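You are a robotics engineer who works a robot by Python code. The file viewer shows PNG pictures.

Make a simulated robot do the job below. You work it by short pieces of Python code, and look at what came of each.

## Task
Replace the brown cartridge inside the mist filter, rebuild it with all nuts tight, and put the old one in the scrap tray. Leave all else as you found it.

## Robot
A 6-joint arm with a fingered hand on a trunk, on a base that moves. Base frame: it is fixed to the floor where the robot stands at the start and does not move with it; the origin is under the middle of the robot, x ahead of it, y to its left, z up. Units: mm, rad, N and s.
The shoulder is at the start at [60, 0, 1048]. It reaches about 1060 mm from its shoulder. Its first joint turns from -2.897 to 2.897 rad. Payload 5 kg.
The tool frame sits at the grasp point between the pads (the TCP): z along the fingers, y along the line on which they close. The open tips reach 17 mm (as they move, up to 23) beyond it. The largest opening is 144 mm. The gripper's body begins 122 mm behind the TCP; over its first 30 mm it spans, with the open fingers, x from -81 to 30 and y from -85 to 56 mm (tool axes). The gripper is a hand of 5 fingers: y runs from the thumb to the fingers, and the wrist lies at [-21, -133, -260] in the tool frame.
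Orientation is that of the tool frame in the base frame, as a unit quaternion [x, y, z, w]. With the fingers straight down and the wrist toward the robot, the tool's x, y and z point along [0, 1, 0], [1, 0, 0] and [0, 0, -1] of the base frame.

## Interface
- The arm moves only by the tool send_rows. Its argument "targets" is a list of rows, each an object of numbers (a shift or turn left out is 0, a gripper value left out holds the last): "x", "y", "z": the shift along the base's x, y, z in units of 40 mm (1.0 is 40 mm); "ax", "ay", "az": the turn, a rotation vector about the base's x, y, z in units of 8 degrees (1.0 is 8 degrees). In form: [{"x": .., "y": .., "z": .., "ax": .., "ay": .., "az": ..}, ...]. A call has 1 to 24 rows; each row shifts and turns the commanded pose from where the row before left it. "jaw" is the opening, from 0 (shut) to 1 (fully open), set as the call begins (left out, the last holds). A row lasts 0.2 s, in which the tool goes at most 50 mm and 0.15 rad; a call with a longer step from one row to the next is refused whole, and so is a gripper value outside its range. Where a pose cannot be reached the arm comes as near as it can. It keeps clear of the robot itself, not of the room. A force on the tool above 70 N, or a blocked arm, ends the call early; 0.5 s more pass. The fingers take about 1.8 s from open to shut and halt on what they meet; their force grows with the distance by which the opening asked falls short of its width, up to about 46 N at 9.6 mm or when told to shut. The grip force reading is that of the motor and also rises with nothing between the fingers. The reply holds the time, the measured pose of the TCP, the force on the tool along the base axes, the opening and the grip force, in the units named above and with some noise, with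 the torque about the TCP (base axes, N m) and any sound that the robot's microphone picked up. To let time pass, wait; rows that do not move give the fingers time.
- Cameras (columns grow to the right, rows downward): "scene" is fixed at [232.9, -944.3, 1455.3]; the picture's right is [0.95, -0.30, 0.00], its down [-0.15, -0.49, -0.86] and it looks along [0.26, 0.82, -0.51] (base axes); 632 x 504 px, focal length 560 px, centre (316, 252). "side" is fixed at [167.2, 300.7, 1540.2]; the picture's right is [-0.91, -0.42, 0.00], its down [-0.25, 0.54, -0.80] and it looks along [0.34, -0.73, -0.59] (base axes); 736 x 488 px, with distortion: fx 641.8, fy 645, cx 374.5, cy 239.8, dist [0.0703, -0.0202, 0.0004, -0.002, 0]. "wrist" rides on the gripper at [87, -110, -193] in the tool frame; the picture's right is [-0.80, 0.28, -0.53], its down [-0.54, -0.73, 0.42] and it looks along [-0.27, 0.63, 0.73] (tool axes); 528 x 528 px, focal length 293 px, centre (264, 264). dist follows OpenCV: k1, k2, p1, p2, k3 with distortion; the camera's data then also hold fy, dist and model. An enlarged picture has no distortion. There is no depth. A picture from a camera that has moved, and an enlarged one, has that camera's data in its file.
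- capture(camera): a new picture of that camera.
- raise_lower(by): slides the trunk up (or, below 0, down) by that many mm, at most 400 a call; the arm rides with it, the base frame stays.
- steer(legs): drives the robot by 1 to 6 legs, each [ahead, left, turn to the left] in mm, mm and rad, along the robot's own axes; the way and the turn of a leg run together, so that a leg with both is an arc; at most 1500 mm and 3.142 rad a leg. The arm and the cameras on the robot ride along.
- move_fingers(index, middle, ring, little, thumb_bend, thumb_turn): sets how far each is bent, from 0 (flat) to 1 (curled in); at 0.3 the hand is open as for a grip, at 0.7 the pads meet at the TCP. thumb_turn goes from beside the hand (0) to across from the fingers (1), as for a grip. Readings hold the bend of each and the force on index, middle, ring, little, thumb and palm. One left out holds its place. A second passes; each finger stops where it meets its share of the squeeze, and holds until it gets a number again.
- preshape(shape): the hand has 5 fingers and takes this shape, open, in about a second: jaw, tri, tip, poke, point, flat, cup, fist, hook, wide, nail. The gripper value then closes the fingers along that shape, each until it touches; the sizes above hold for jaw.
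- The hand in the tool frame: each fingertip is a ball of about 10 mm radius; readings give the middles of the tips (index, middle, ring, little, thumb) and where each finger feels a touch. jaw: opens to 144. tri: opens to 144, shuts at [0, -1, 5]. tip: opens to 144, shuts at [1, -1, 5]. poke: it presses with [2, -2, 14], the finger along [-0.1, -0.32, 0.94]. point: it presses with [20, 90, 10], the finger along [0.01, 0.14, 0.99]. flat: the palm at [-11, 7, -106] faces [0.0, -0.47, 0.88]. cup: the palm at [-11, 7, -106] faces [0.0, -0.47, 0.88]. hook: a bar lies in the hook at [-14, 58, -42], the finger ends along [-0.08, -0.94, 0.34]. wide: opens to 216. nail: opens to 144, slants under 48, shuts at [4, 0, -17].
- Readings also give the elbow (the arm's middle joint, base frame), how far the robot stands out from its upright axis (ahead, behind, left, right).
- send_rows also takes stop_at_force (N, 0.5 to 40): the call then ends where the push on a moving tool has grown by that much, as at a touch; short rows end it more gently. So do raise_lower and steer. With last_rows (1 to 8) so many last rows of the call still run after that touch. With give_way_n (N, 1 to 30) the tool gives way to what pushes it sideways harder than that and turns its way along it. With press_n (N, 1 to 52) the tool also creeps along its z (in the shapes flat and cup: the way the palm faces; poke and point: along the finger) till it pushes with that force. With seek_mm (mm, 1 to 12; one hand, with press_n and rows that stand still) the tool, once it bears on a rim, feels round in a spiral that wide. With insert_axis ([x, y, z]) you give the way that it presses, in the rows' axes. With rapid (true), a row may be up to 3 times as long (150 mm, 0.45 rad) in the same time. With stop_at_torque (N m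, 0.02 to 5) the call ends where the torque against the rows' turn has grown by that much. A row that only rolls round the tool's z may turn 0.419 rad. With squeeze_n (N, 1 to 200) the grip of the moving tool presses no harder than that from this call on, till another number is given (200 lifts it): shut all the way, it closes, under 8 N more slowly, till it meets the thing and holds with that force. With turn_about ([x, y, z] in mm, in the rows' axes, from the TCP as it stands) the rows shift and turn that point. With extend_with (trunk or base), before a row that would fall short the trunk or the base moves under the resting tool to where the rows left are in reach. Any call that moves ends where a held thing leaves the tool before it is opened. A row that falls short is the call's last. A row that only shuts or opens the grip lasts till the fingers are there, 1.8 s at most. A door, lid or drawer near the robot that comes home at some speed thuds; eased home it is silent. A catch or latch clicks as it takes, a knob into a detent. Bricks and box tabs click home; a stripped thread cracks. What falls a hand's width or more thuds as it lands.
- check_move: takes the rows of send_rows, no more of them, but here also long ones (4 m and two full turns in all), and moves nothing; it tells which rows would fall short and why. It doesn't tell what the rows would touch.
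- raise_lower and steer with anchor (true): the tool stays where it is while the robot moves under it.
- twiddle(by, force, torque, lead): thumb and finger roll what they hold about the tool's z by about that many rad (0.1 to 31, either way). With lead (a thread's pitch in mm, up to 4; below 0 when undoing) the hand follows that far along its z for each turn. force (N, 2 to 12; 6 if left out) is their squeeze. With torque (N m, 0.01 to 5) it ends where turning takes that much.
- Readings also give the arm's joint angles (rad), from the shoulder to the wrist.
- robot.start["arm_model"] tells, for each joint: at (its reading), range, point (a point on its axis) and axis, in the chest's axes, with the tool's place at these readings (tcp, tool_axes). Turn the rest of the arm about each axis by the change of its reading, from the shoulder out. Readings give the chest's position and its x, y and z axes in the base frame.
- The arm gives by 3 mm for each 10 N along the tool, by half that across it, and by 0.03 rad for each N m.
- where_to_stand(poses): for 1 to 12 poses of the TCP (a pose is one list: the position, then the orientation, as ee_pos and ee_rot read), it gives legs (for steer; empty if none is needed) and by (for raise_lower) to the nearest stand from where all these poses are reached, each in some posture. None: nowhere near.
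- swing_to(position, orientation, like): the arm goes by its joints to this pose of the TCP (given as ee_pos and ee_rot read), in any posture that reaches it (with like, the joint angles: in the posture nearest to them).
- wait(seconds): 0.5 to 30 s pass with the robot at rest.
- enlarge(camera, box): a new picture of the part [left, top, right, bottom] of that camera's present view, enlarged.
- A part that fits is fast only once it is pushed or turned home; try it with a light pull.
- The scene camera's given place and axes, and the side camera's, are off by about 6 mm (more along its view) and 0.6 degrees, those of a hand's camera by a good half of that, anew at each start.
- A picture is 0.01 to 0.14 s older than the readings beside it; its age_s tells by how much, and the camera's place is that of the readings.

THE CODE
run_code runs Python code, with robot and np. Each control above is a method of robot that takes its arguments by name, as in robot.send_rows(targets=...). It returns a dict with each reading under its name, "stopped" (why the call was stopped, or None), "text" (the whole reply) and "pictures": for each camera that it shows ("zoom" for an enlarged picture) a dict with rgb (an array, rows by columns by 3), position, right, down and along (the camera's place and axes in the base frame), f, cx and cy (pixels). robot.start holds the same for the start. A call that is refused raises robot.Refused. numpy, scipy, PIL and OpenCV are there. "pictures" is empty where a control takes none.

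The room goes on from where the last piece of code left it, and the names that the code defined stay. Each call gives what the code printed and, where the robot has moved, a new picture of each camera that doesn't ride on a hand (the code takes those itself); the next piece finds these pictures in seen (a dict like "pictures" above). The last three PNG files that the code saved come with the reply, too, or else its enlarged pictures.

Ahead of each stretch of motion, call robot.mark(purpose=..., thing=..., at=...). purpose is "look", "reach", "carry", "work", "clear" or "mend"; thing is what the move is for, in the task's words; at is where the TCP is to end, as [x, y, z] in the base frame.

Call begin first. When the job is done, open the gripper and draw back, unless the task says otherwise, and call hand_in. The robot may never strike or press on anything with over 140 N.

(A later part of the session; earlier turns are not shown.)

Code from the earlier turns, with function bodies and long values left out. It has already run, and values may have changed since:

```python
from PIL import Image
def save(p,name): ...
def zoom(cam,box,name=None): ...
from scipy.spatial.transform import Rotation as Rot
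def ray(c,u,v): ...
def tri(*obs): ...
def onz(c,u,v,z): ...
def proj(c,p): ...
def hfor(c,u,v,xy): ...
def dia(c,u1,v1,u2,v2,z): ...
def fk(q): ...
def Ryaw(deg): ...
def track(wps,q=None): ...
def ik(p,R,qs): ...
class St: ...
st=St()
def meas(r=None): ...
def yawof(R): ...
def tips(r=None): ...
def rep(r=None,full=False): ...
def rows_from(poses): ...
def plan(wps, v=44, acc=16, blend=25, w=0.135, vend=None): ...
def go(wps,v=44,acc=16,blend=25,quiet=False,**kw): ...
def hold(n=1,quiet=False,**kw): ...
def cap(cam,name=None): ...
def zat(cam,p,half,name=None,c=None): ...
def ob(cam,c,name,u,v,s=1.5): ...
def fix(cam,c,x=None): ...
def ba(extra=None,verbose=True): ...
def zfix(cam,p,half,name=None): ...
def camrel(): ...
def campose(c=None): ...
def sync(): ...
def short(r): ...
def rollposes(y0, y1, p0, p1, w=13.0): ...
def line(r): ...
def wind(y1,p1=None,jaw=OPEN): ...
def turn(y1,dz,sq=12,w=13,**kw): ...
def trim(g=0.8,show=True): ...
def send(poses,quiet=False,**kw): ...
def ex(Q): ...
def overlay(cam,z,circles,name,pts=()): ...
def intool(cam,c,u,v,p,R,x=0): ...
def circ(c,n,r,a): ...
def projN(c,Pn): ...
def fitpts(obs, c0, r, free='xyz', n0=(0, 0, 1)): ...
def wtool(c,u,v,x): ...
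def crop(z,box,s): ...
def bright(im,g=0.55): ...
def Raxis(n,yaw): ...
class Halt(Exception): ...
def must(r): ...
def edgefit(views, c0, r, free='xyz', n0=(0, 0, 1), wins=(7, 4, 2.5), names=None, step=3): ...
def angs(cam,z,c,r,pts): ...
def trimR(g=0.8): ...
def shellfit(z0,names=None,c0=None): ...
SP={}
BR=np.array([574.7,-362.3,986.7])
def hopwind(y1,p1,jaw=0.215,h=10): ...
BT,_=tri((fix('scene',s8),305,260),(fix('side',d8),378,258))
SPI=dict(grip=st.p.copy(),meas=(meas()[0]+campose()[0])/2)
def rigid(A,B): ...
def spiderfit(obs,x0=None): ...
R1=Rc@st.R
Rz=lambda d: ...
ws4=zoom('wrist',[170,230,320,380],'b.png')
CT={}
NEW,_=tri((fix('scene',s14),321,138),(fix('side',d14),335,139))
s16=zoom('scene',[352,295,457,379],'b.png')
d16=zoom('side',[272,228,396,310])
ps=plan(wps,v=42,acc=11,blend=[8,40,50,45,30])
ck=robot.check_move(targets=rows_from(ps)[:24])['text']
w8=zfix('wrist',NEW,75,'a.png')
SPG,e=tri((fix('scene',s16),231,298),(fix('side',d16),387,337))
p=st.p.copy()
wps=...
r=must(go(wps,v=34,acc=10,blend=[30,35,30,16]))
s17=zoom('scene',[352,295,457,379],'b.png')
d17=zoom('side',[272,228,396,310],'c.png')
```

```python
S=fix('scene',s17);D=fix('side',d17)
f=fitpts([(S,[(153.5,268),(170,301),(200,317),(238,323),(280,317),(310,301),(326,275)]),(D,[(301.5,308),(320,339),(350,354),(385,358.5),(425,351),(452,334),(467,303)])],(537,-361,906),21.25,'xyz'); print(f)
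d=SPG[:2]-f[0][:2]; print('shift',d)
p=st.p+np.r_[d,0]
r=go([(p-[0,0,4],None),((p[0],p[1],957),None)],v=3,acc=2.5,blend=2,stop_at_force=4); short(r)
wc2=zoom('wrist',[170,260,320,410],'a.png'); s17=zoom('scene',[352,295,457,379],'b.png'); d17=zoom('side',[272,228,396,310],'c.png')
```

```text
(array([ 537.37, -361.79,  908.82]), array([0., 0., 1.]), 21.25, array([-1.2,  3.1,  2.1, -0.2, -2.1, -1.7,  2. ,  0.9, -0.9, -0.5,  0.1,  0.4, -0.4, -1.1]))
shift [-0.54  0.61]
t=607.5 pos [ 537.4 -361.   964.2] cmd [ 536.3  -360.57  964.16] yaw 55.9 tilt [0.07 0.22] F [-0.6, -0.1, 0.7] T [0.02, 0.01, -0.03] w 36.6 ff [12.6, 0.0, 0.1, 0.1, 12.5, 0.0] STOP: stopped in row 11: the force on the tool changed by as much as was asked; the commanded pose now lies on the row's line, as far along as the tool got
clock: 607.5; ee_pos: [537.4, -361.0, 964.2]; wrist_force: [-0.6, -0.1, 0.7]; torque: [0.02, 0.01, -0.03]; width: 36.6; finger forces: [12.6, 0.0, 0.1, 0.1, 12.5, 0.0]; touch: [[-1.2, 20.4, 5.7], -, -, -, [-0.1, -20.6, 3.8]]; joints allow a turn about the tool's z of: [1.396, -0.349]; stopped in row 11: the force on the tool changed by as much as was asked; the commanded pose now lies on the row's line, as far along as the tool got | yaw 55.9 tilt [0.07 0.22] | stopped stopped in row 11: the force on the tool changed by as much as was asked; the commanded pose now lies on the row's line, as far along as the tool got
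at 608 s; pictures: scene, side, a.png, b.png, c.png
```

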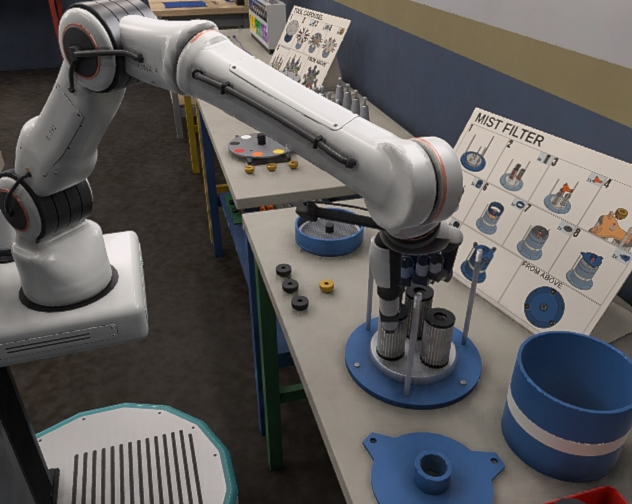

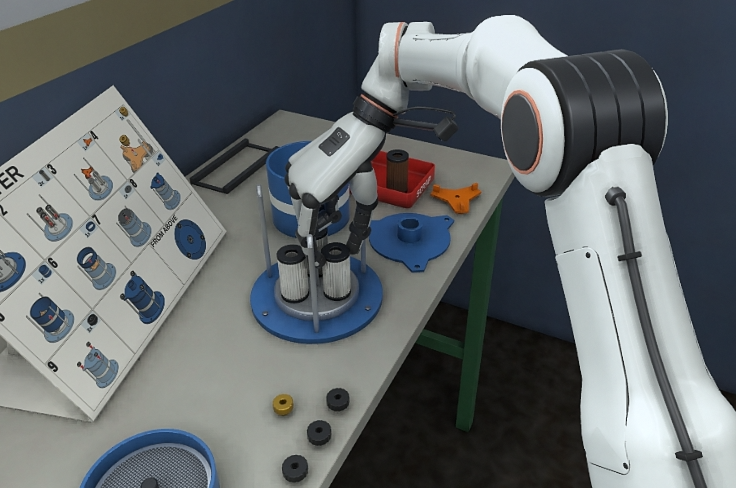

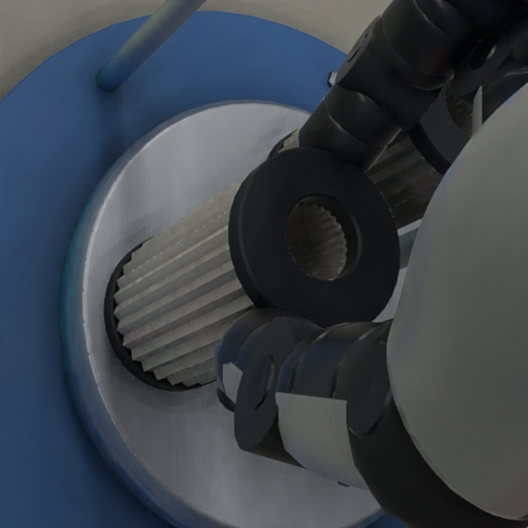

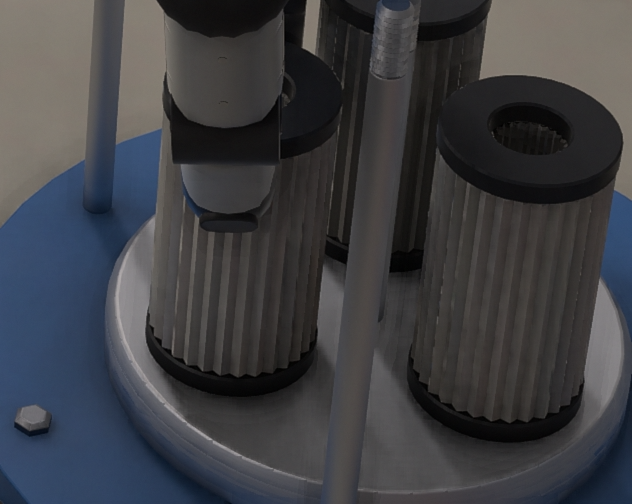

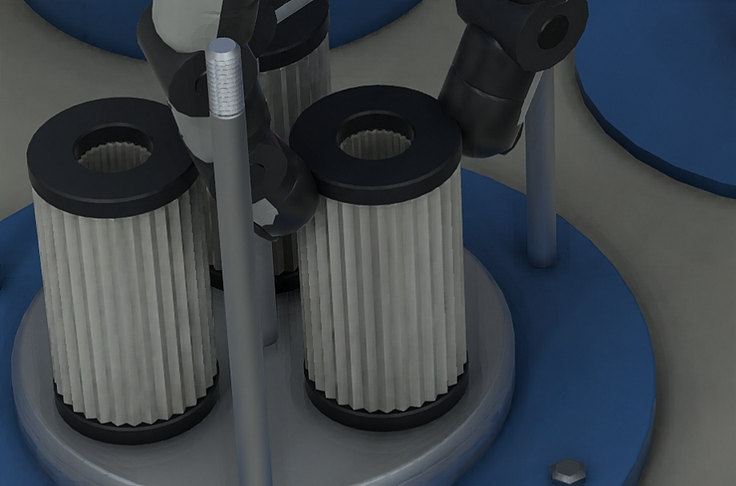

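```python
robot.mark(purpose='clear',thing='new cartridge',at=[537,-361,1088])
hold(1,jaw=0.325)
RS=Rz(-64)@R1; tp=SPI['put']
robot.mark(purpose='reach',thing='orange spider',at=tp.round().tolist())
p=st.p.copy()
must(go([((p[0],p[1],1000),56)],v=16,acc=8,quiet=True))
wps=[((p[0],p[1],1088),56),((505,-450,1088),35),((tp[0]+5,tp[1]+45,1000),RS),((tp[0],tp[1],940),RS),((tp[0],tp[1],910),RS)]
r=must(go(wps,v=42,acc=12,blend=[20,45,35,15],jaw=0.115)); trim(0.6); trimR(0.6)
ws5=zoom('wrist',[150,230,310,390],'a.png'); d18=zoom('side',[400,155,524,237],'c.png'); s18=zoom('scene',[362,270,467,354],'b.png'); d19=zoom('side',[252,208,376,290])
```

```text
t=609.0 pos [ 537.4 -361.2  964. ] cmd [ 536.3  -360.57  964.16] yaw 55.9 tilt [0.07 0.22] F [-0.1, 0.3, 0.0] T [0.01, 0.01, -0.03] w 44.9 ff [0.0, 0.1, 0.0, 0.0, 0.0, 0.0]  
t=614.4 pos [ 439.2 -754.9  907.7] cmd [ 440. -755.  910.] yaw -35.0 tilt [ 2.66 -2.88] F [-0.2, -0.2, -0.3] T [0.0, 0.02, 0.0] w 14.2 ff [0.0, 0.0, 0.0, 0.1, 0.0, 0.0]  
trim [-0.    0.43 -1.73]
trimR [-0.05 -0.15  0.3 ]
at 614 s; pictures: scene, side, a.png, c.png, b.png
```

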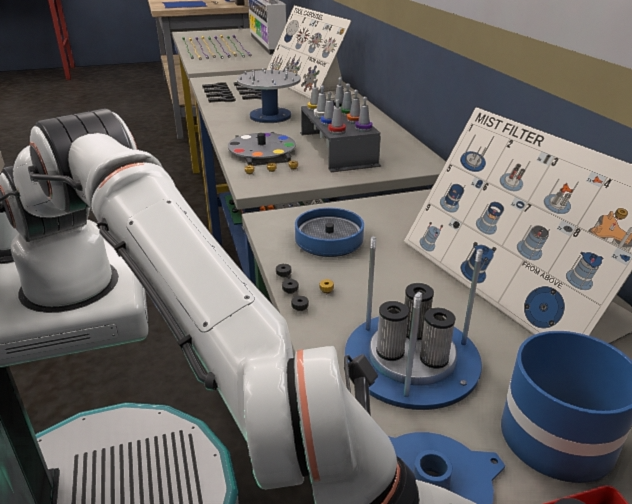

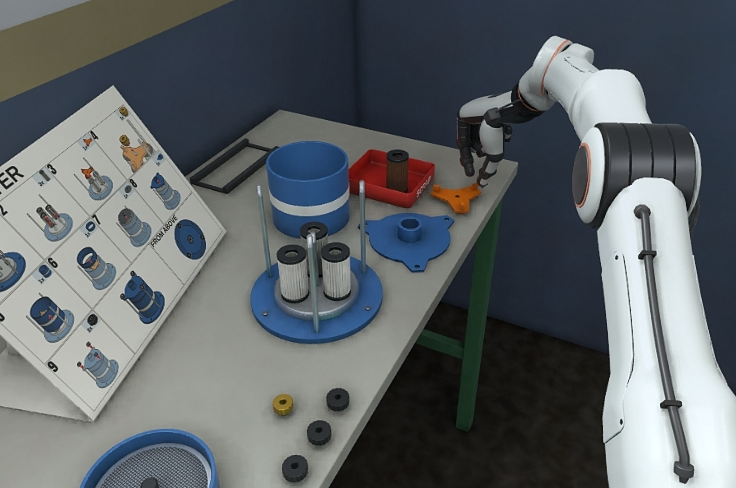

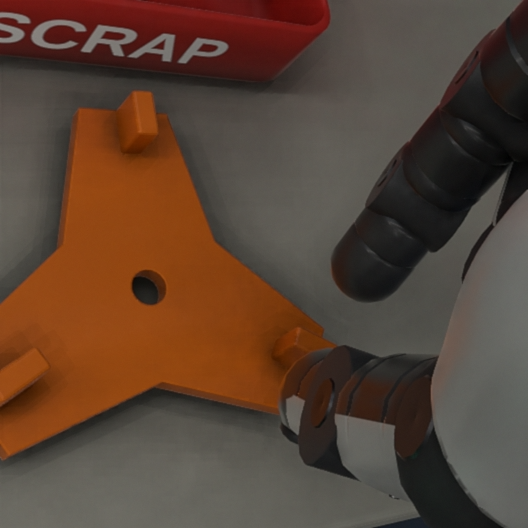

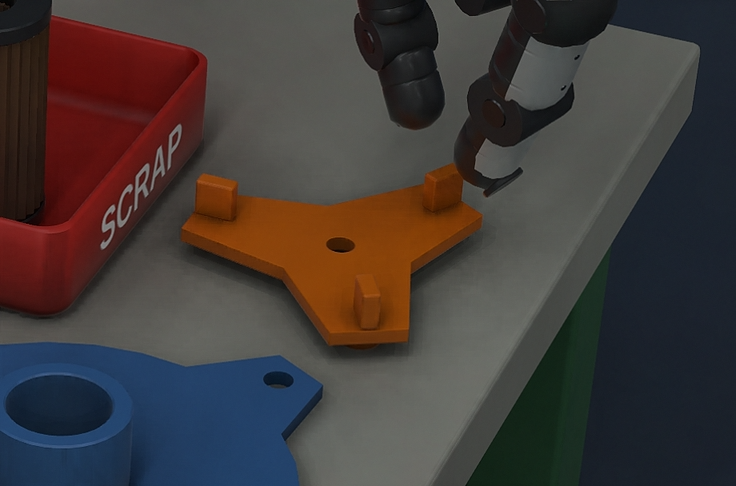

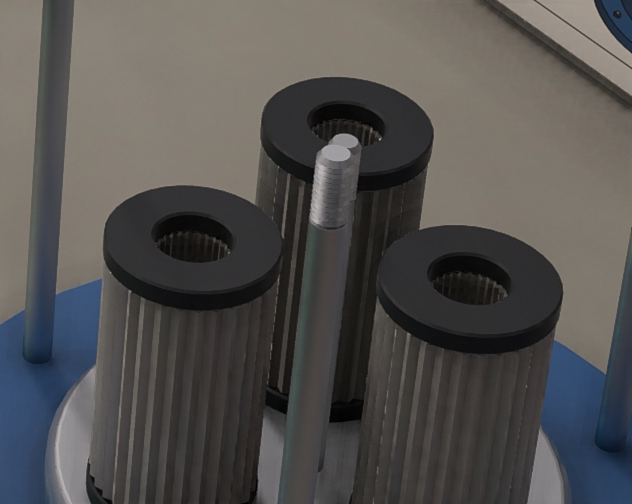

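```python
def toolcam(z):
    p,R=campose(z); c=fix('wrist',z); d=dict(c); d['position']=R.T@(c['position']-p)
    for k in ('right','down','along'): d[k]=R.T@c[k]
    return d
def worldcam(z,p,R):
    c=toolcam(z); d=dict(c); d['position']=p+R@c['position']
    for k in ('right','down','along'): d[k]=R@c[k]
    return d
p,R=meas()
Wc=worldcam(ws5,p,R); D=fix('side',d18)
obsW=[(Wc,'N1',77,108),(Wc,'N2',167,114),(Wc,'nB',215,241),(Wc,'S2',324,329),(Wc,'nA',62,247),(Wc,'hole',149,287),(Wc,'nC',161,383),(Wc,'W2',8,455)]
obsD=[(D,'hole',340,244),(D,'W1',330,332),(D,'W2',408,331),(D,'N1',181,229),(D,'S1',481,215),(D,'nA',285,268),(D,'nC',411,262),(D,'nB',329,205)]
x1=spiderfit(obsW,np.array([466,-720,872,0,0,-62.])); x2=spiderfit(obsD,x1); x3=spiderfit(obsW+obsD,x1)
W4=worldcam(ws4,np.array([441.3,-753.7,887.0]),RS)
x4=spiderfit([(W4,'N1',46,73),(W4,'N2',144,86),(W4,'nB',198,226),(W4,'nA',29,227),(W4,'hole',126,275),(W4,'nC',137,384)],x1)
for xx in (x1,x3,x4):
    a=np.radians(-61.2+xx[5]); print('tab',xx[:2]+43*np.array([np.cos(a),np.sin(a)]),'yaw for it',28.8+xx[5])
print(st.p,p)
```

```text
spider [ 461.52 -719.32  870.4    -0.75   -1.1   -59.79] rms 0.9
spider [ 464.52 -724.85  866.84   -0.25   -0.54  -59.69] rms 1.0
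spider [ 462.05 -719.27  870.43   -0.47   -0.34  -59.97] rms 1.9
spider [ 463.75 -718.36  869.77   -0.25   -1.76  -60.58] rms 1.3
tab [ 439.38 -756.18] yaw for it -30.99003772449453
tab [ 439.8  -756.07] yaw for it -31.16662512868243
tab [ 441.1  -754.91] yaw for it -31.78026895284349
[ 440.   -754.74  908.96] [ 439.2 -754.9  907.7]
at 614 s; pictures: none, as the robot has not moved
```

```python
g=np.array([440.3,-756.2,0])+np.r_[(st.p-p)[:2]*0.6,0]
r=go([((g[0],g[1],893),RS)],v=8,acc=5,quiet=True)
r=go([((g[0],g[1],883.5),RS)],v=2,acc=2,stop_at_force=3.5); short(r)
r=hold(5,jaw=0,squeeze_n=25); short(r); print(r['fingertips'])
robot.mark(purpose='carry',thing='orange spider',at=[595,-400,984])
r=must(go([(st.p+[0,0,14],None)],v=4,acc=3)); short(r)
ws6=zoom('wrist',[150,230,310,390],'a.png'); d18=zoom('side',[400,155,524,237],'c.png')
```

```text
t=617.3 pos [ 439.9 -756.   884.3] cmd [ 440.78 -756.11  883.5 ] yaw -35.6 tilt [ 2.49 -2.84] F [-0.4, 0.2, 2.6] T [0.02, 0.02, 0.01] w 18.1 ff [0.4, 0.0, 0.0, 0.0, 2.2, 0.0]  
clock: 617.3; ee_pos: [439.9, -756.0, 884.3]; wrist_force: [-0.4, 0.2, 2.6]; torque: [0.02, 0.02, 0.01]; width: 18.1; finger forces: [0.4, 0.0, 0.0, 0.0, 2.2, 0.0]; touch: [[1.6, 12.7, 14.3], -, -, -, [1.4, -15.7, 12.1]]; joints allow a turn about the tool's z of: [1.571, -0.175] | yaw -35.6 tilt [ 2.49 -2.84] | stopped None
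t=618.8 pos [ 441.1 -756.6  886.9] cmd [ 440.78 -756.11  883.5 ] yaw -35.6 tilt [ 2.54 -2.94] F [1.9, -1.3, 4.8] T [-0.04, 0.02, -0.02] w 0.2 ff [24.5, 0.0, 0.1, 0.1, 23.3, 0.0]  
clock: 618.8; ee_pos: [441.1, -756.6, 886.9]; wrist_force: [1.9, -1.3, 4.8]; mean force: [-0.36, 0.36, 4.78]; torque: [-0.04, 0.02, -0.02]; width: 0.2; finger forces: [24.5, 0.0, 0.1, 0.1, 23.3, 0.0]; touch: [[-0.3, 3.8, 9.5], -, -, -, [2.5, -9.7, 9.5]]; joints allow a turn about the tool's z of: [1.571, -0.175] | yaw -35.6 tilt [ 2.54 -2.94] | stopped None
[[2.2, 7.4, 7.1], [-13.1, -5.2, -71.1], [-34.9, -9.7, -80.9], [-51.1, -12.2, -91.2], [0.3, -13.1, 3.7]]
t=620.3 pos [ 439.7 -756.   897.1] cmd [ 440.78 -756.11  897.5 ] yaw -35.6 tilt [ 2.49 -2.84] F [-0.3, 0.5, -0.4] T [-0.01, 0.04, 0.04] w 0.2 ff [24.7, 0.0, 0.0, 0.0, 25.6, 0.0]  
clock: 620.3; ee_pos: [439.7, -756.0, 897.1]; wrist_force: [-0.3, 0.5, -0.4]; torque: [-0.01, 0.04, 0.04]; width: 0.2; finger forces: [24.7, 0.0, 0.0, 0.0, 25.6, 0.0]; touch: [[1.0, 5.1, 10.1], -, -, -, [1.2, -8.9, 9.5]]; joints allow a turn about the tool's z of: [1.571, -0.175] | yaw -35.6 tilt [ 2.49 -2.84] | stopped None
at 620 s; pictures: scene, side, a.png, c.png
```

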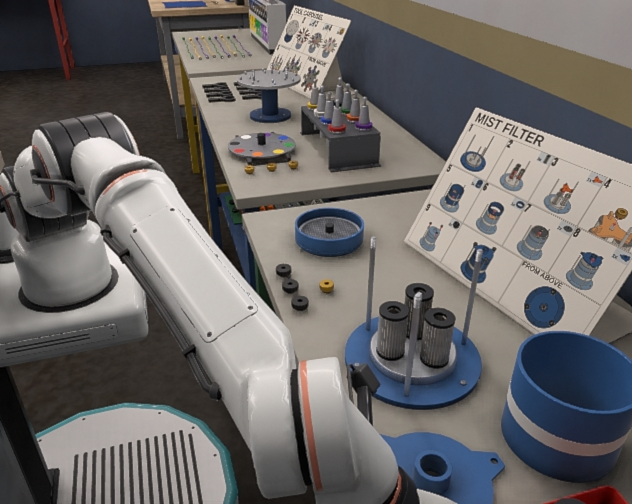

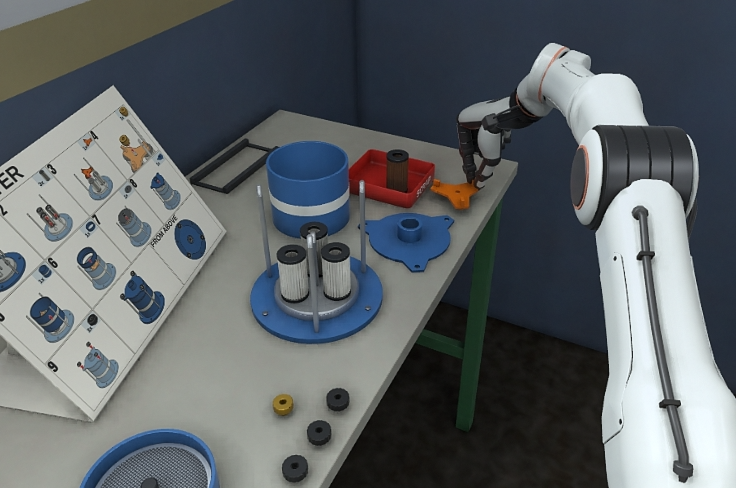

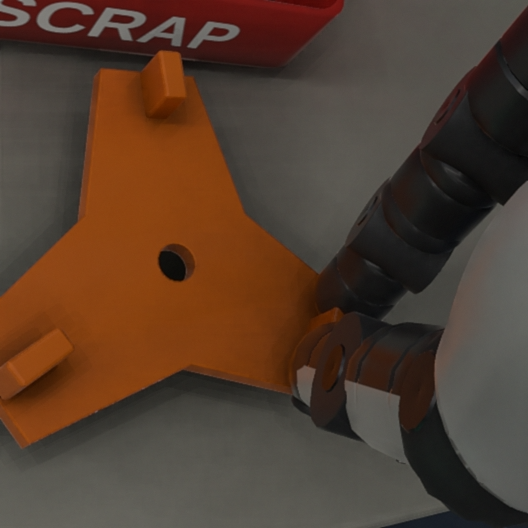

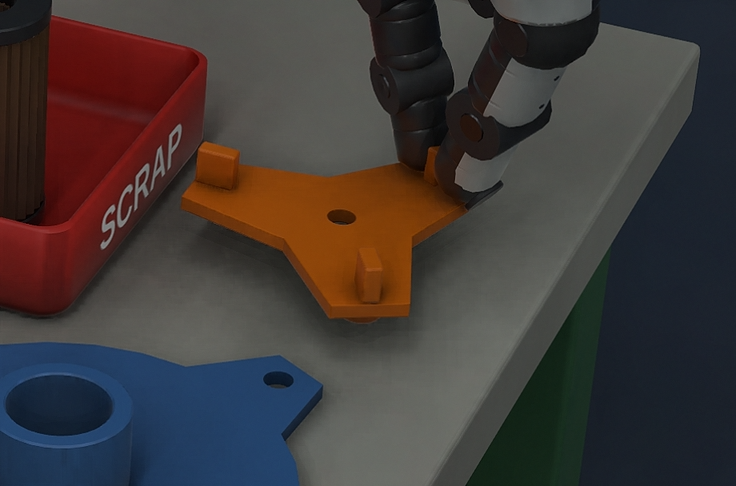

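```python
p,R=meas(); Wc=worldcam(ws6,p,R)
x=spiderfit([(Wc,'N1',101,69),(Wc,'N2',192,78),(Wc,'nB',245,213),(Wc,'nA',84,218),(Wc,'hole',177,262),(Wc,'nC',188,365),(Wc,'W2',29,444)],np.array([462,-719,882,0,0,-60.]))
Rs=Rot.from_rotvec(np.radians(x[3:])).as_matrix()
relp=R.T@(x[:3]-p); relR=R.T@Rs
Rt=Rz(0.2)@relR.T; pt=np.array([BR[0],BR[1],998])-Rt@relp; print(pt,yawof(Rt),np.degrees(Rt[:2,2]))
p=st.p.copy()
wps=[((p[0],p[1],955),None),((520,-540,1078),Rz(-30)@Rt),((pt[0],pt[1],1084),Rt),(pt,Rt)]
r=must(go(wps,v=36,acc=10,blend=[30,45,20])); short(r)
ws7=zoom('wrist',[150,230,310,390],'a.png'); ds7=zoom('side',[252,183,376,265],'b.png'); ss7=zoom('scene',[362,255,467,339],'c.png')
```

```text
spider [ 461.6  -718.9   879.53    0.69   -3.77  -59.41] rms 1.0
[ 596.51 -399.21 1016.06] 24.10951341753738 [ 0.92 -1.66]
t=624.3 pos [ 595.7 -398.7 1014.7] cmd [ 596.51 -399.21 1016.06] yaw 24.2 tilt [ 0.59 -1.61] F [0.7, -0.1, -0.1] T [-0.05, 0.03, 0.0] w 0.2 ff [24.5, 0.1, 0.1, 0.1, 25.0, 0.1]  
clock: 624.3; ee_pos: [595.7, -398.7, 1014.7]; wrist_force: [0.7, -0.1, -0.1]; torque: [-0.05, 0.03, 0.0]; width: 0.2; finger forces: [24.5, 0.1, 0.1, 0.1, 25.0, 0.1]; touch: [[1.0, 4.8, 9.6], -, -, -, [1.0, -9.5, 9.6]]; joints allow a turn about the tool's z of: [3.142, -0.698] | yaw 24.2 tilt [ 0.59 -1.61] | stopped None
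at 624 s; pictures: scene, side, a.png, b.png, c.png
```

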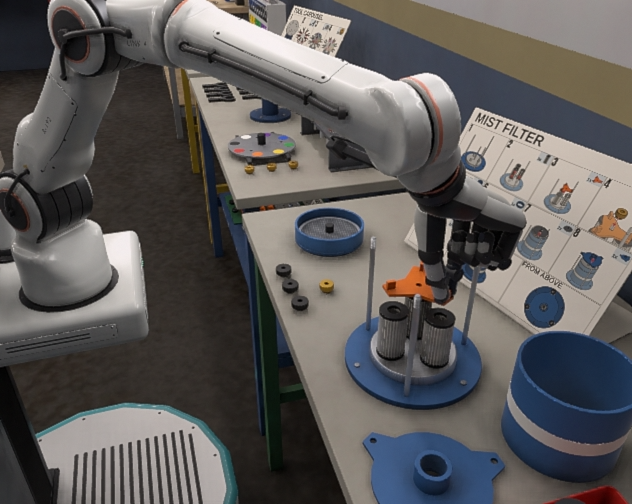

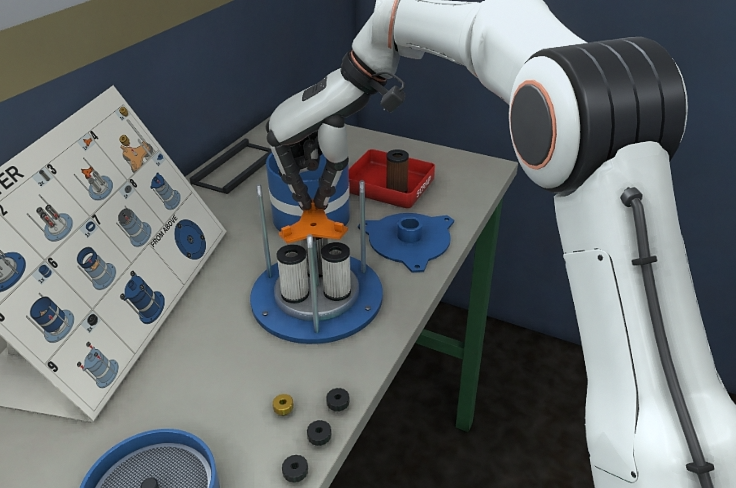

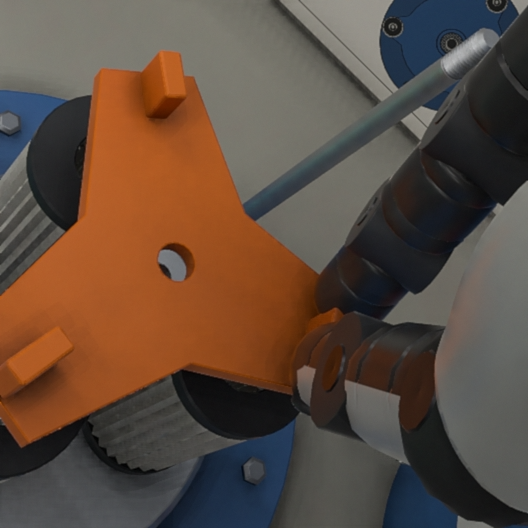

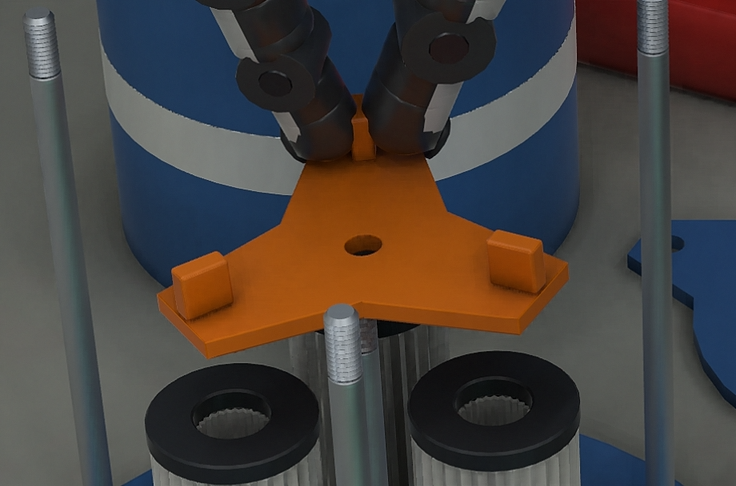

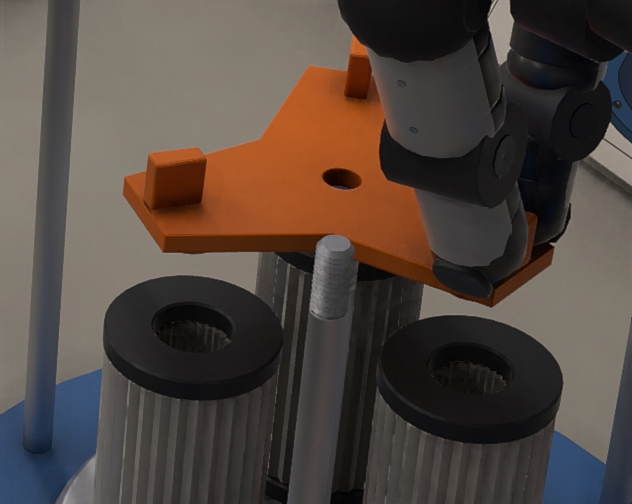

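```python
S=fix('scene',ss7);D=fix('side',ds7)
x=spiderfit([(S,'W1',123,178),(S,'W2',165,238),(S,'N1',309,66),(S,'S1',493,292),(S,'S2',553,246),(S,'hole',341.5,178.5),(S,'nA',262,140),(D,'W1',520,320),(D,'W2',568,262),(D,'N1',207,344),(D,'N2',158,294),(D,'hole',363,245),(D,'nB',281,224),(D,'nC',447,211),(D,'nA',361,302)])
print(tri((S,341.5,178.5),(D,363,245)), SP['stud'])
S2=fix('scene',s18);D2=fix('side',d19); print('W now',tri((S2,193,237),(D2,493,252)))
```

```text
spider [ 572.39 -362.32 1000.21   -0.82    2.15   -0.34] rms 1.1
(array([ 572.45, -362.06, 1000.46]), [0.004997253666782938, 0.004997253666927517]) [ 574.85 -362.31  984.84]
W now (array([ 537.58, -361.2 ,  964.05]), [0.17177140174808347, 0.1717714017482226])
at 624 s; pictures: none, as the robot has not moved
```

```python
Rc=Rot.from_rotvec(np.radians(x[3:])).as_matrix().T; cc=x[:3]
p1=np.array([574.75,-362.3,cc[2]])+Rc@(st.p-cc); R2=Rc@st.R
r=go([(p1-[0,0,6],R2),(p1-[0,0,35],R2)],v=3,acc=2.5,blend=2,stop_at_force=3.5); short(r)
ws7=zoom('wrist',[150,230,310,390],'a.png'); ds7=zoom('side',[252,208,376,290],'b.png'); ss7=zoom('scene',[362,275,467,359],'c.png')
```

```text
t=627.4 pos [ 598.1 -399.4  985.2] cmd [ 598.48 -399.28  985.22] yaw 24.8 tilt [ 2.87 -0.61] F [-0.3, -2.1, 1.5] T [0.0, 0.04, 0.01] w 0.2 ff [24.5, 0.0, 0.0, 0.0, 26.8, 0.1] STOP: stopped in row 13: the force on the tool changed by as much as was asked; the commanded pose now lies on the row's line, as far along as the tool got
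clock: 627.4; ee_pos: [598.1, -399.4, 985.2]; wrist_force: [-0.3, -2.1, 1.5]; torque: [0.0, 0.04, 0.01]; width: 0.2; finger forces: [24.5, 0.0, 0.0, 0.0, 26.8, 0.1]; touch: [[0.9, 4.5, 9.2], -, -, -, [0.9, -8.0, 7.7]]; joints allow a turn about the tool's z of: [0.873, -0.873]; stopped in row 13: the force on the tool changed by as much as was asked; the commanded pose now lies on the row's line, as far along as the tool got | yaw 24.8 tilt [ 2.87 -0.61] | stopped stopped in row 13: the force on the tool changed by as much as was asked; the commanded pose now lies on the row's line, as far along as the tool got
at 627 s; pictures: scene, side, a.png, b.png, c.png
```

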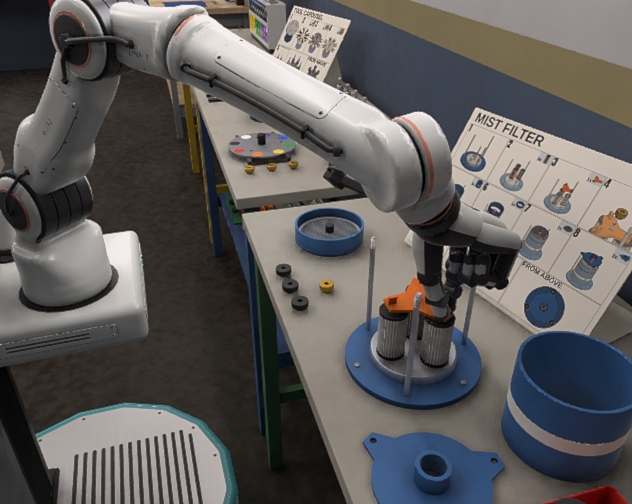

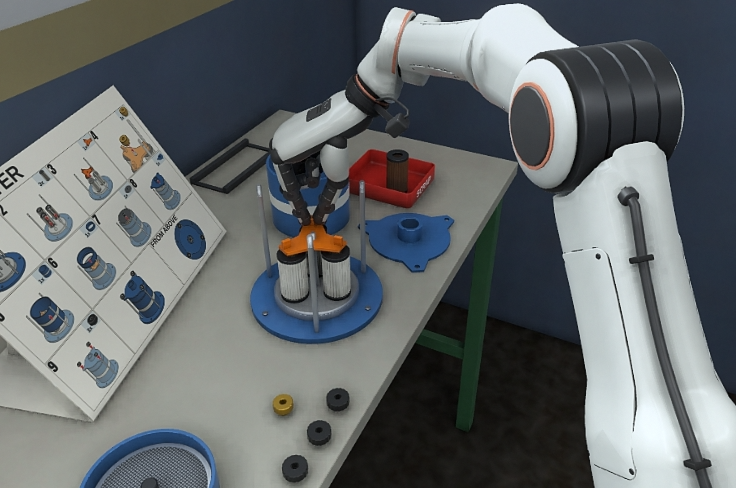

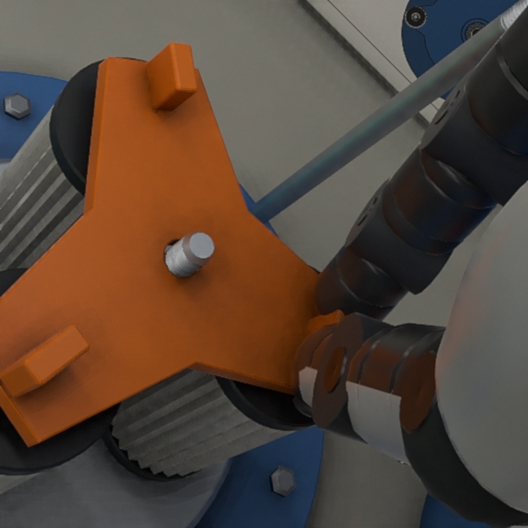

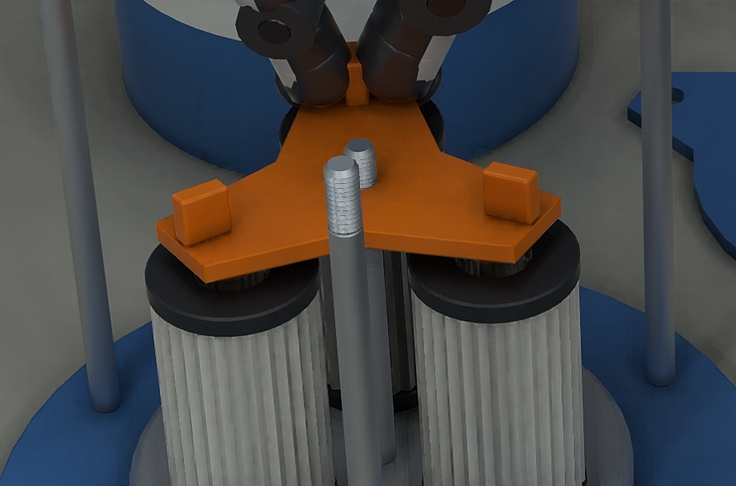

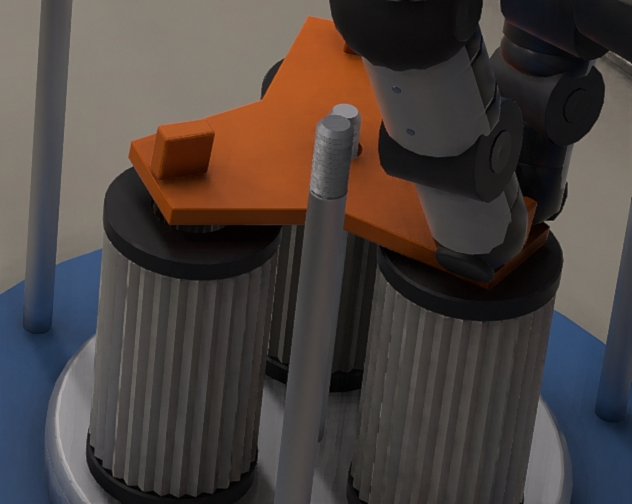

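```python
S=fix('scene',ss7);D=fix('side',ds7)
x=spiderfit([(S,'W1',130,146),(S,'W2',174,210),(S,'N1',309,16),(S,'S1',489,277),(S,'S2',549,229),(S,'nA',266,101),(D,'W1',517,248),(D,'W2',560,196),(D,'N1',204,267),(D,'N2',156,223),(D,'nB',277,160),(D,'nC',443,152)],np.array([574,-362,972,0,0,0.]))
Rs=Rot.from_rotvec(np.radians(x[3:]))
CT['W']=np.array([537.58,-361.2,964.05])
for k,a in dict(W=178.8,N=58.8,S=-61.2).items():
    pg=x[:3]+Rs.apply([38*np.cos(np.radians(a)),38*np.sin(np.radians(a)),-9.5]); print(k,pg,pg-CT[k])
za=zoom('side',[270,235,360,275]); bright(Image.fromarray(za['rgb'].astype(np.uint8)),0.45).save('a.png')
za=zoom('scene',[375,292,415,324]); bright(Image.fromarray(za['rgb'].astype(np.uint8)),0.45).save('b.png')
```

```text
spider [ 575.48 -362.55  973.73    4.64    3.02    0.68] rms 1.7
W [ 537.03 -361.53  966.32] [-0.55 -0.33  2.27]
N [ 594.31 -329.12  965.88] [0.52 0.83 1.93]
S [ 593.58 -394.72  960.62] [ 0.55  0.69 -3.44]
at 627 s; pictures: a.png, b.png
```

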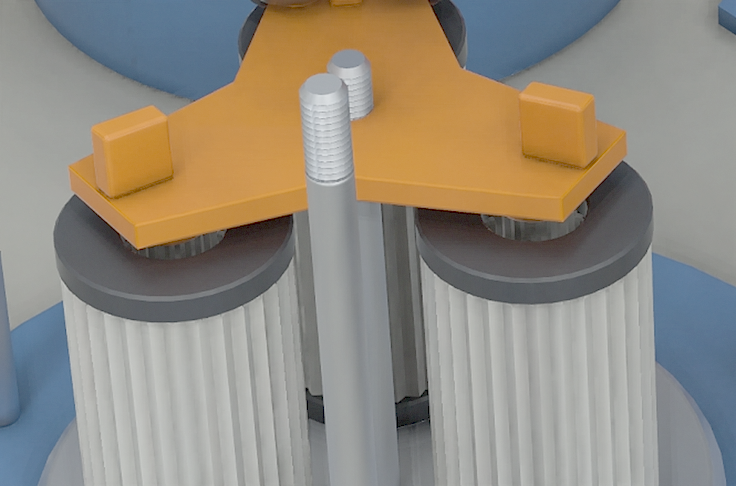

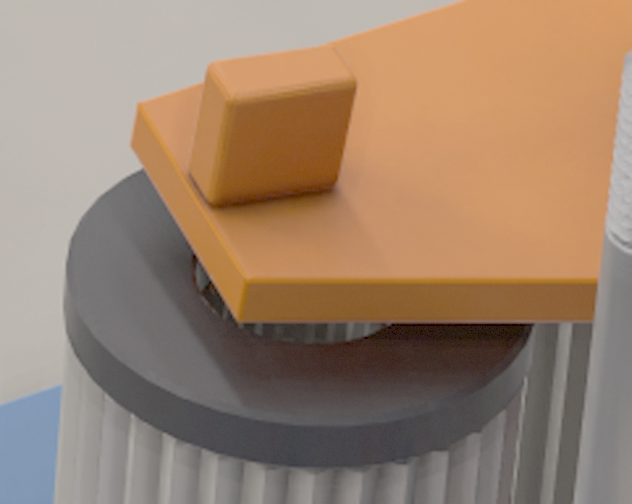

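```python
robot.mark(purpose='clear',thing='orange spider',at=[598,-399,1015])
hold(1,jaw=0.12)
must(go([(st.p+[0,0,30],None)],v=14,acc=8))
ws7=zoom('wrist',[150,230,310,390],'a.png'); ds7=zoom('side',[252,208,376,290],'b.png'); ss7=zoom('scene',[362,275,467,359],'c.png')
```

```text
t=628.9 pos [ 598.3 -399.2  985. ] cmd [ 598.48 -399.28  985.22] yaw 24.5 tilt [ 2.81 -0.72] F [-0.1, 0.2, 0.6] T [0.0, -0.01, 0.01] w 19.3 ff [0.1, 0.0, 0.1, 0.1, 0.1, 0.0]  
t=630.2 pos [ 599.1 -398.4 1014.6] cmd [ 598.48 -399.28 1015.22] yaw 24.5 tilt [ 2.81 -0.72] F [0.4, -0.2, -0.3] T [0.02, -0.03, -0.02] w 19.1 ff [0.0, 0.1, 0.0, 0.0, 0.0, 0.1]
at 630 s; pictures: scene, side, a.png, b.png, c.png
```

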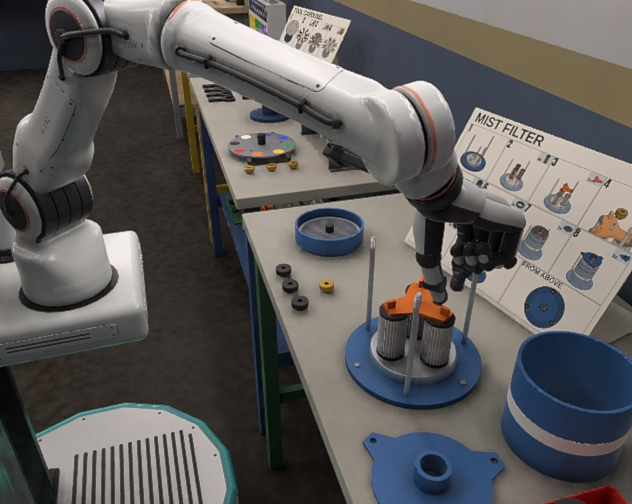

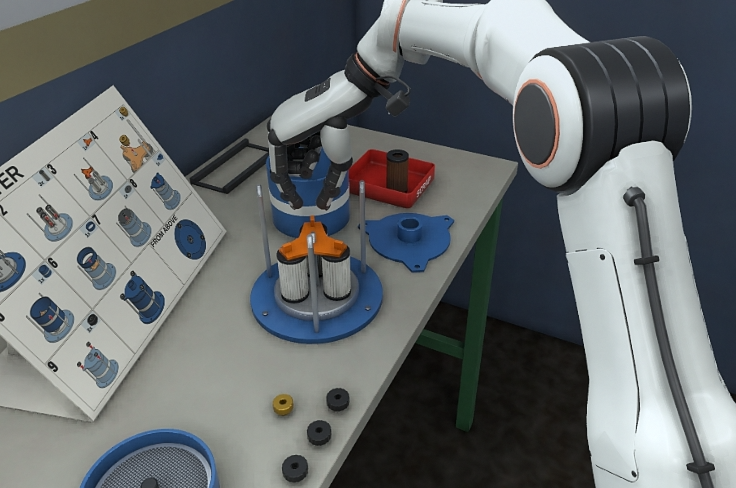

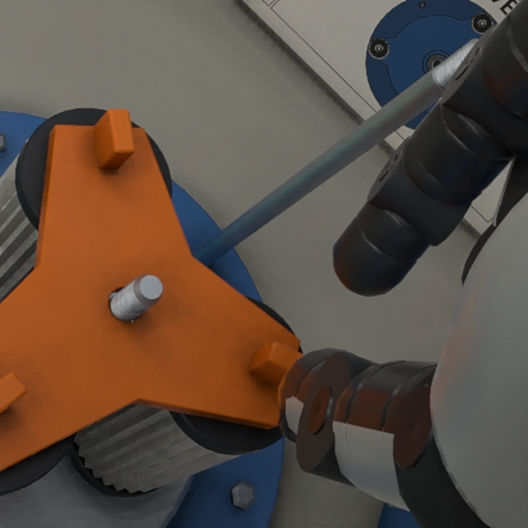

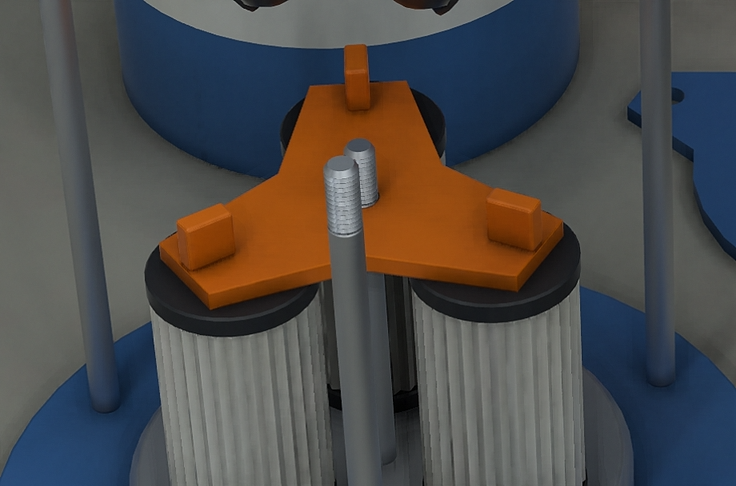

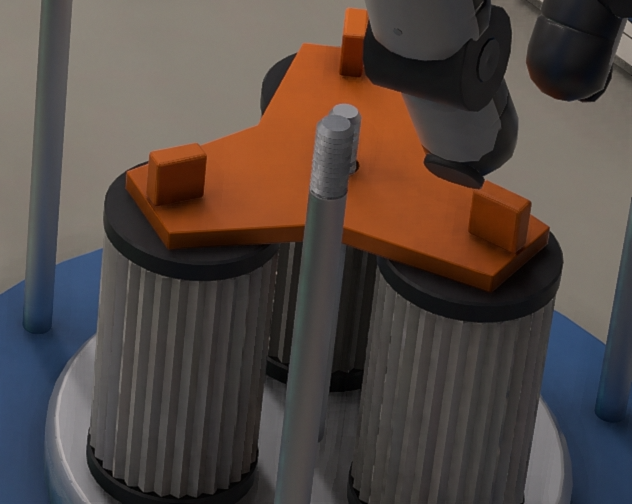

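```python
robot.mark(purpose='reach',thing='brass nut',at=[507,-149,879])
p=st.p.copy(); t=np.array([507.6,-148.8])
must(go([((p[0],p[1],1086),28),((t[0],t[1],1086),30),((t[0],t[1],903),30)],blend=[20,70],jaw=0.26)); trim(0.7); trimR(0.7)
w8=zfix('wrist',BT,60,'a.png'); p,R=meas(); Wc=worldcam(w8,p,R); print(proj(Wc,BT))
```

```text
t=634.1 pos [ 509.2 -148.4  902.9] cmd [ 507.6 -148.8  903. ] yaw 29.6 tilt [-0.12 -0.2 ] F [-0.3, -0.1, -1.4] T [-0.01, -0.01, -0.04] w 37.0 ff [0.0, 0.0, 0.1, 0.0, 0.0, 0.0]  
trim [ 0.87  0.42 -0.61]
trimR [-0.19  0.14 -0.3 ]
[255.26 266.99]
at 634 s; pictures: scene, side, a.png
```

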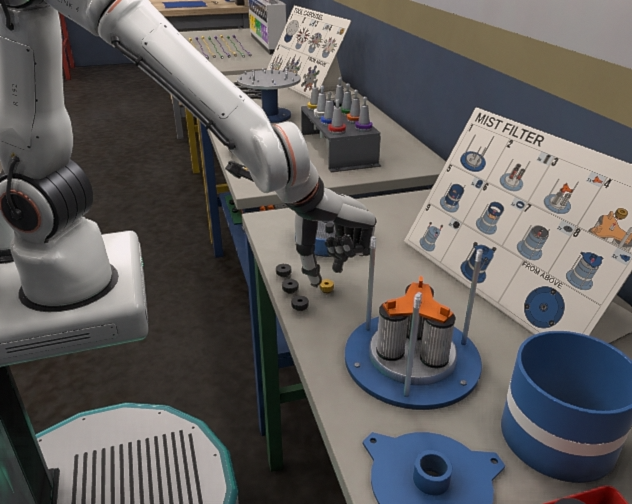

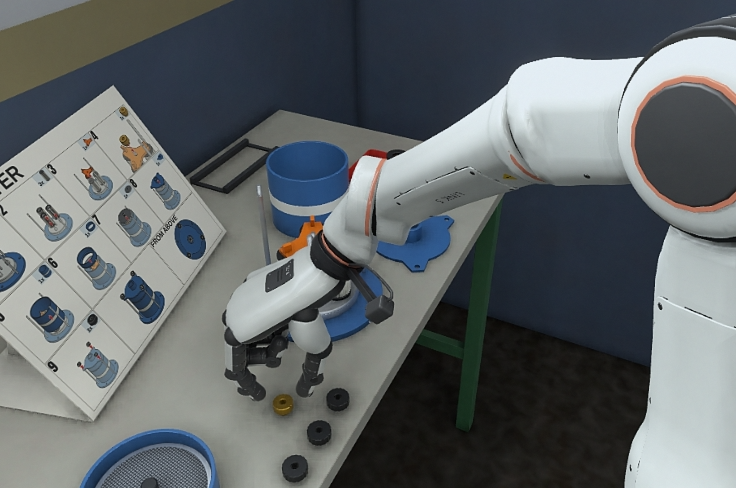

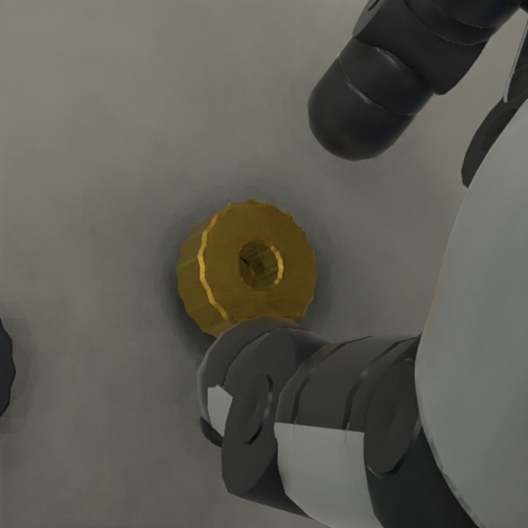

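```python
n_=onz(Wc,261,264,877.5); d=((n_+BT)/2-p); print(n_,d)
g=st.p+[d[0],d[1],0]; g[2]=878.6+(st.p[2]-p[2])
r=go([(g+[0,0,8],30),(g,30)],v=6,acc=4,blend=4,stop_at_force=3); short(r)
r=hold(4,jaw=0,squeeze_n=15); short(r); print(r['fingertips'])
robot.mark(purpose='carry',thing='brass nut',at=[575,-362,992])
p=st.p.copy()
r=must(go([((p[0],p[1],1086),31),((BR[0],BR[1],1086),35),((BR[0],BR[1],1008),35)],v=40,acc=12,blend=[70,18])); short(r); trimR(0.7)
w8=zoom('wrist',[200,270,310,380],'a.png'); ds7=zoom('side',[252,188,376,270],'b.png'); ss7=zoom('scene',[362,255,467,339],'c.png')
```

```text
[ 508.3  -149.46  877.5 ] [ -1.5   -0.97 -25.6 ]
t=635.8 pos [ 506.8 -148.7  877.8] cmd [ 506.71 -149.48  878.27] yaw 30.2 tilt [0.02 0.26] F [-0.5, -0.4, -0.2] T [-0.02, 0.0, -0.02] w 37.0 ff [0.1, 0.1, 0.1, 0.0, 0.0, 0.0]  
clock: 635.8; ee_pos: [506.8, -148.7, 877.8]; wrist_force: [-0.5, -0.4, -0.2]; torque: [-0.02, 0.0, -0.02]; width: 37.0; finger forces: [0.1, 0.1, 0.1, 0.0, 0.0, 0.0]; joints allow a turn about the tool's z of: [0.698, -1.222] | yaw 30.2 tilt [0.02 0.26] | stopped None
t=637.9 pos [ 506.4 -148.5  879.2] cmd [ 506.71 -149.48  878.27] yaw 30.2 tilt [0.02 0.26] F [0.3, -0.6, 0.0] T [-0.02, 0.01, -0.01] w 19.7 ff [14.3, 0.0, 0.1, 0.0, 14.3, 0.1]  
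clock: 637.9; ee_pos: [506.4, -148.5, 879.2]; wrist_force: [0.3, -0.6, 0.0]; mean force: [0.08, -0.14, -0.11]; torque: [-0.02, 0.01, -0.01]; width: 19.7; finger forces: [14.3, 0.0, 0.1, 0.0, 14.3, 0.1]; touch: [[1.1, 11.2, 5.0], -, -, -, [0.0, -14.0, 4.4]]; joints allow a turn about the tool's z of: [0.698, -1.222] | yaw 30.2 tilt [0.02 0.26] | stopped None
[[2.2, 17.8, 6.1], [-12.3, -4.7, -82.0], [-35.9, -9.3, -91.7], [-51.5, -9.5, -99.3], [-0.3, -22.0, 4.2]]
t=641.9 pos [ 575.6 -361.2 1008.4] cmd [ 574.7 -362.3 1008. ] yaw 35.0 tilt [0.15 0.05] F [0.0, -0.3, -0.3] T [0.02, 0.0, 0.0] w 19.9 ff [13.4, 0.0, 0.0, 0.1, 13.4, 0.0]  
clock: 641.9; ee_pos: [575.6, -361.2, 1008.4]; wrist_force: [0.0, -0.3, -0.3]; torque: [0.02, 0.0, 0.0]; width: 19.9; finger forces: [13.4, 0.0, 0.0, 0.1, 13.4, 0.0]; touch: [[2.3, 11.3, 6.6], -, -, -, [0.8, -13.9, 4.4]]; joints allow a turn about the tool's z of: [3.491, -0.698] | yaw 35.0 tilt [0.15 0.05] | stopped None
trimR [ 0.11 -0.14 -0.01]
at 642 s; pictures: scene, side, a.png, b.png, c.png
```

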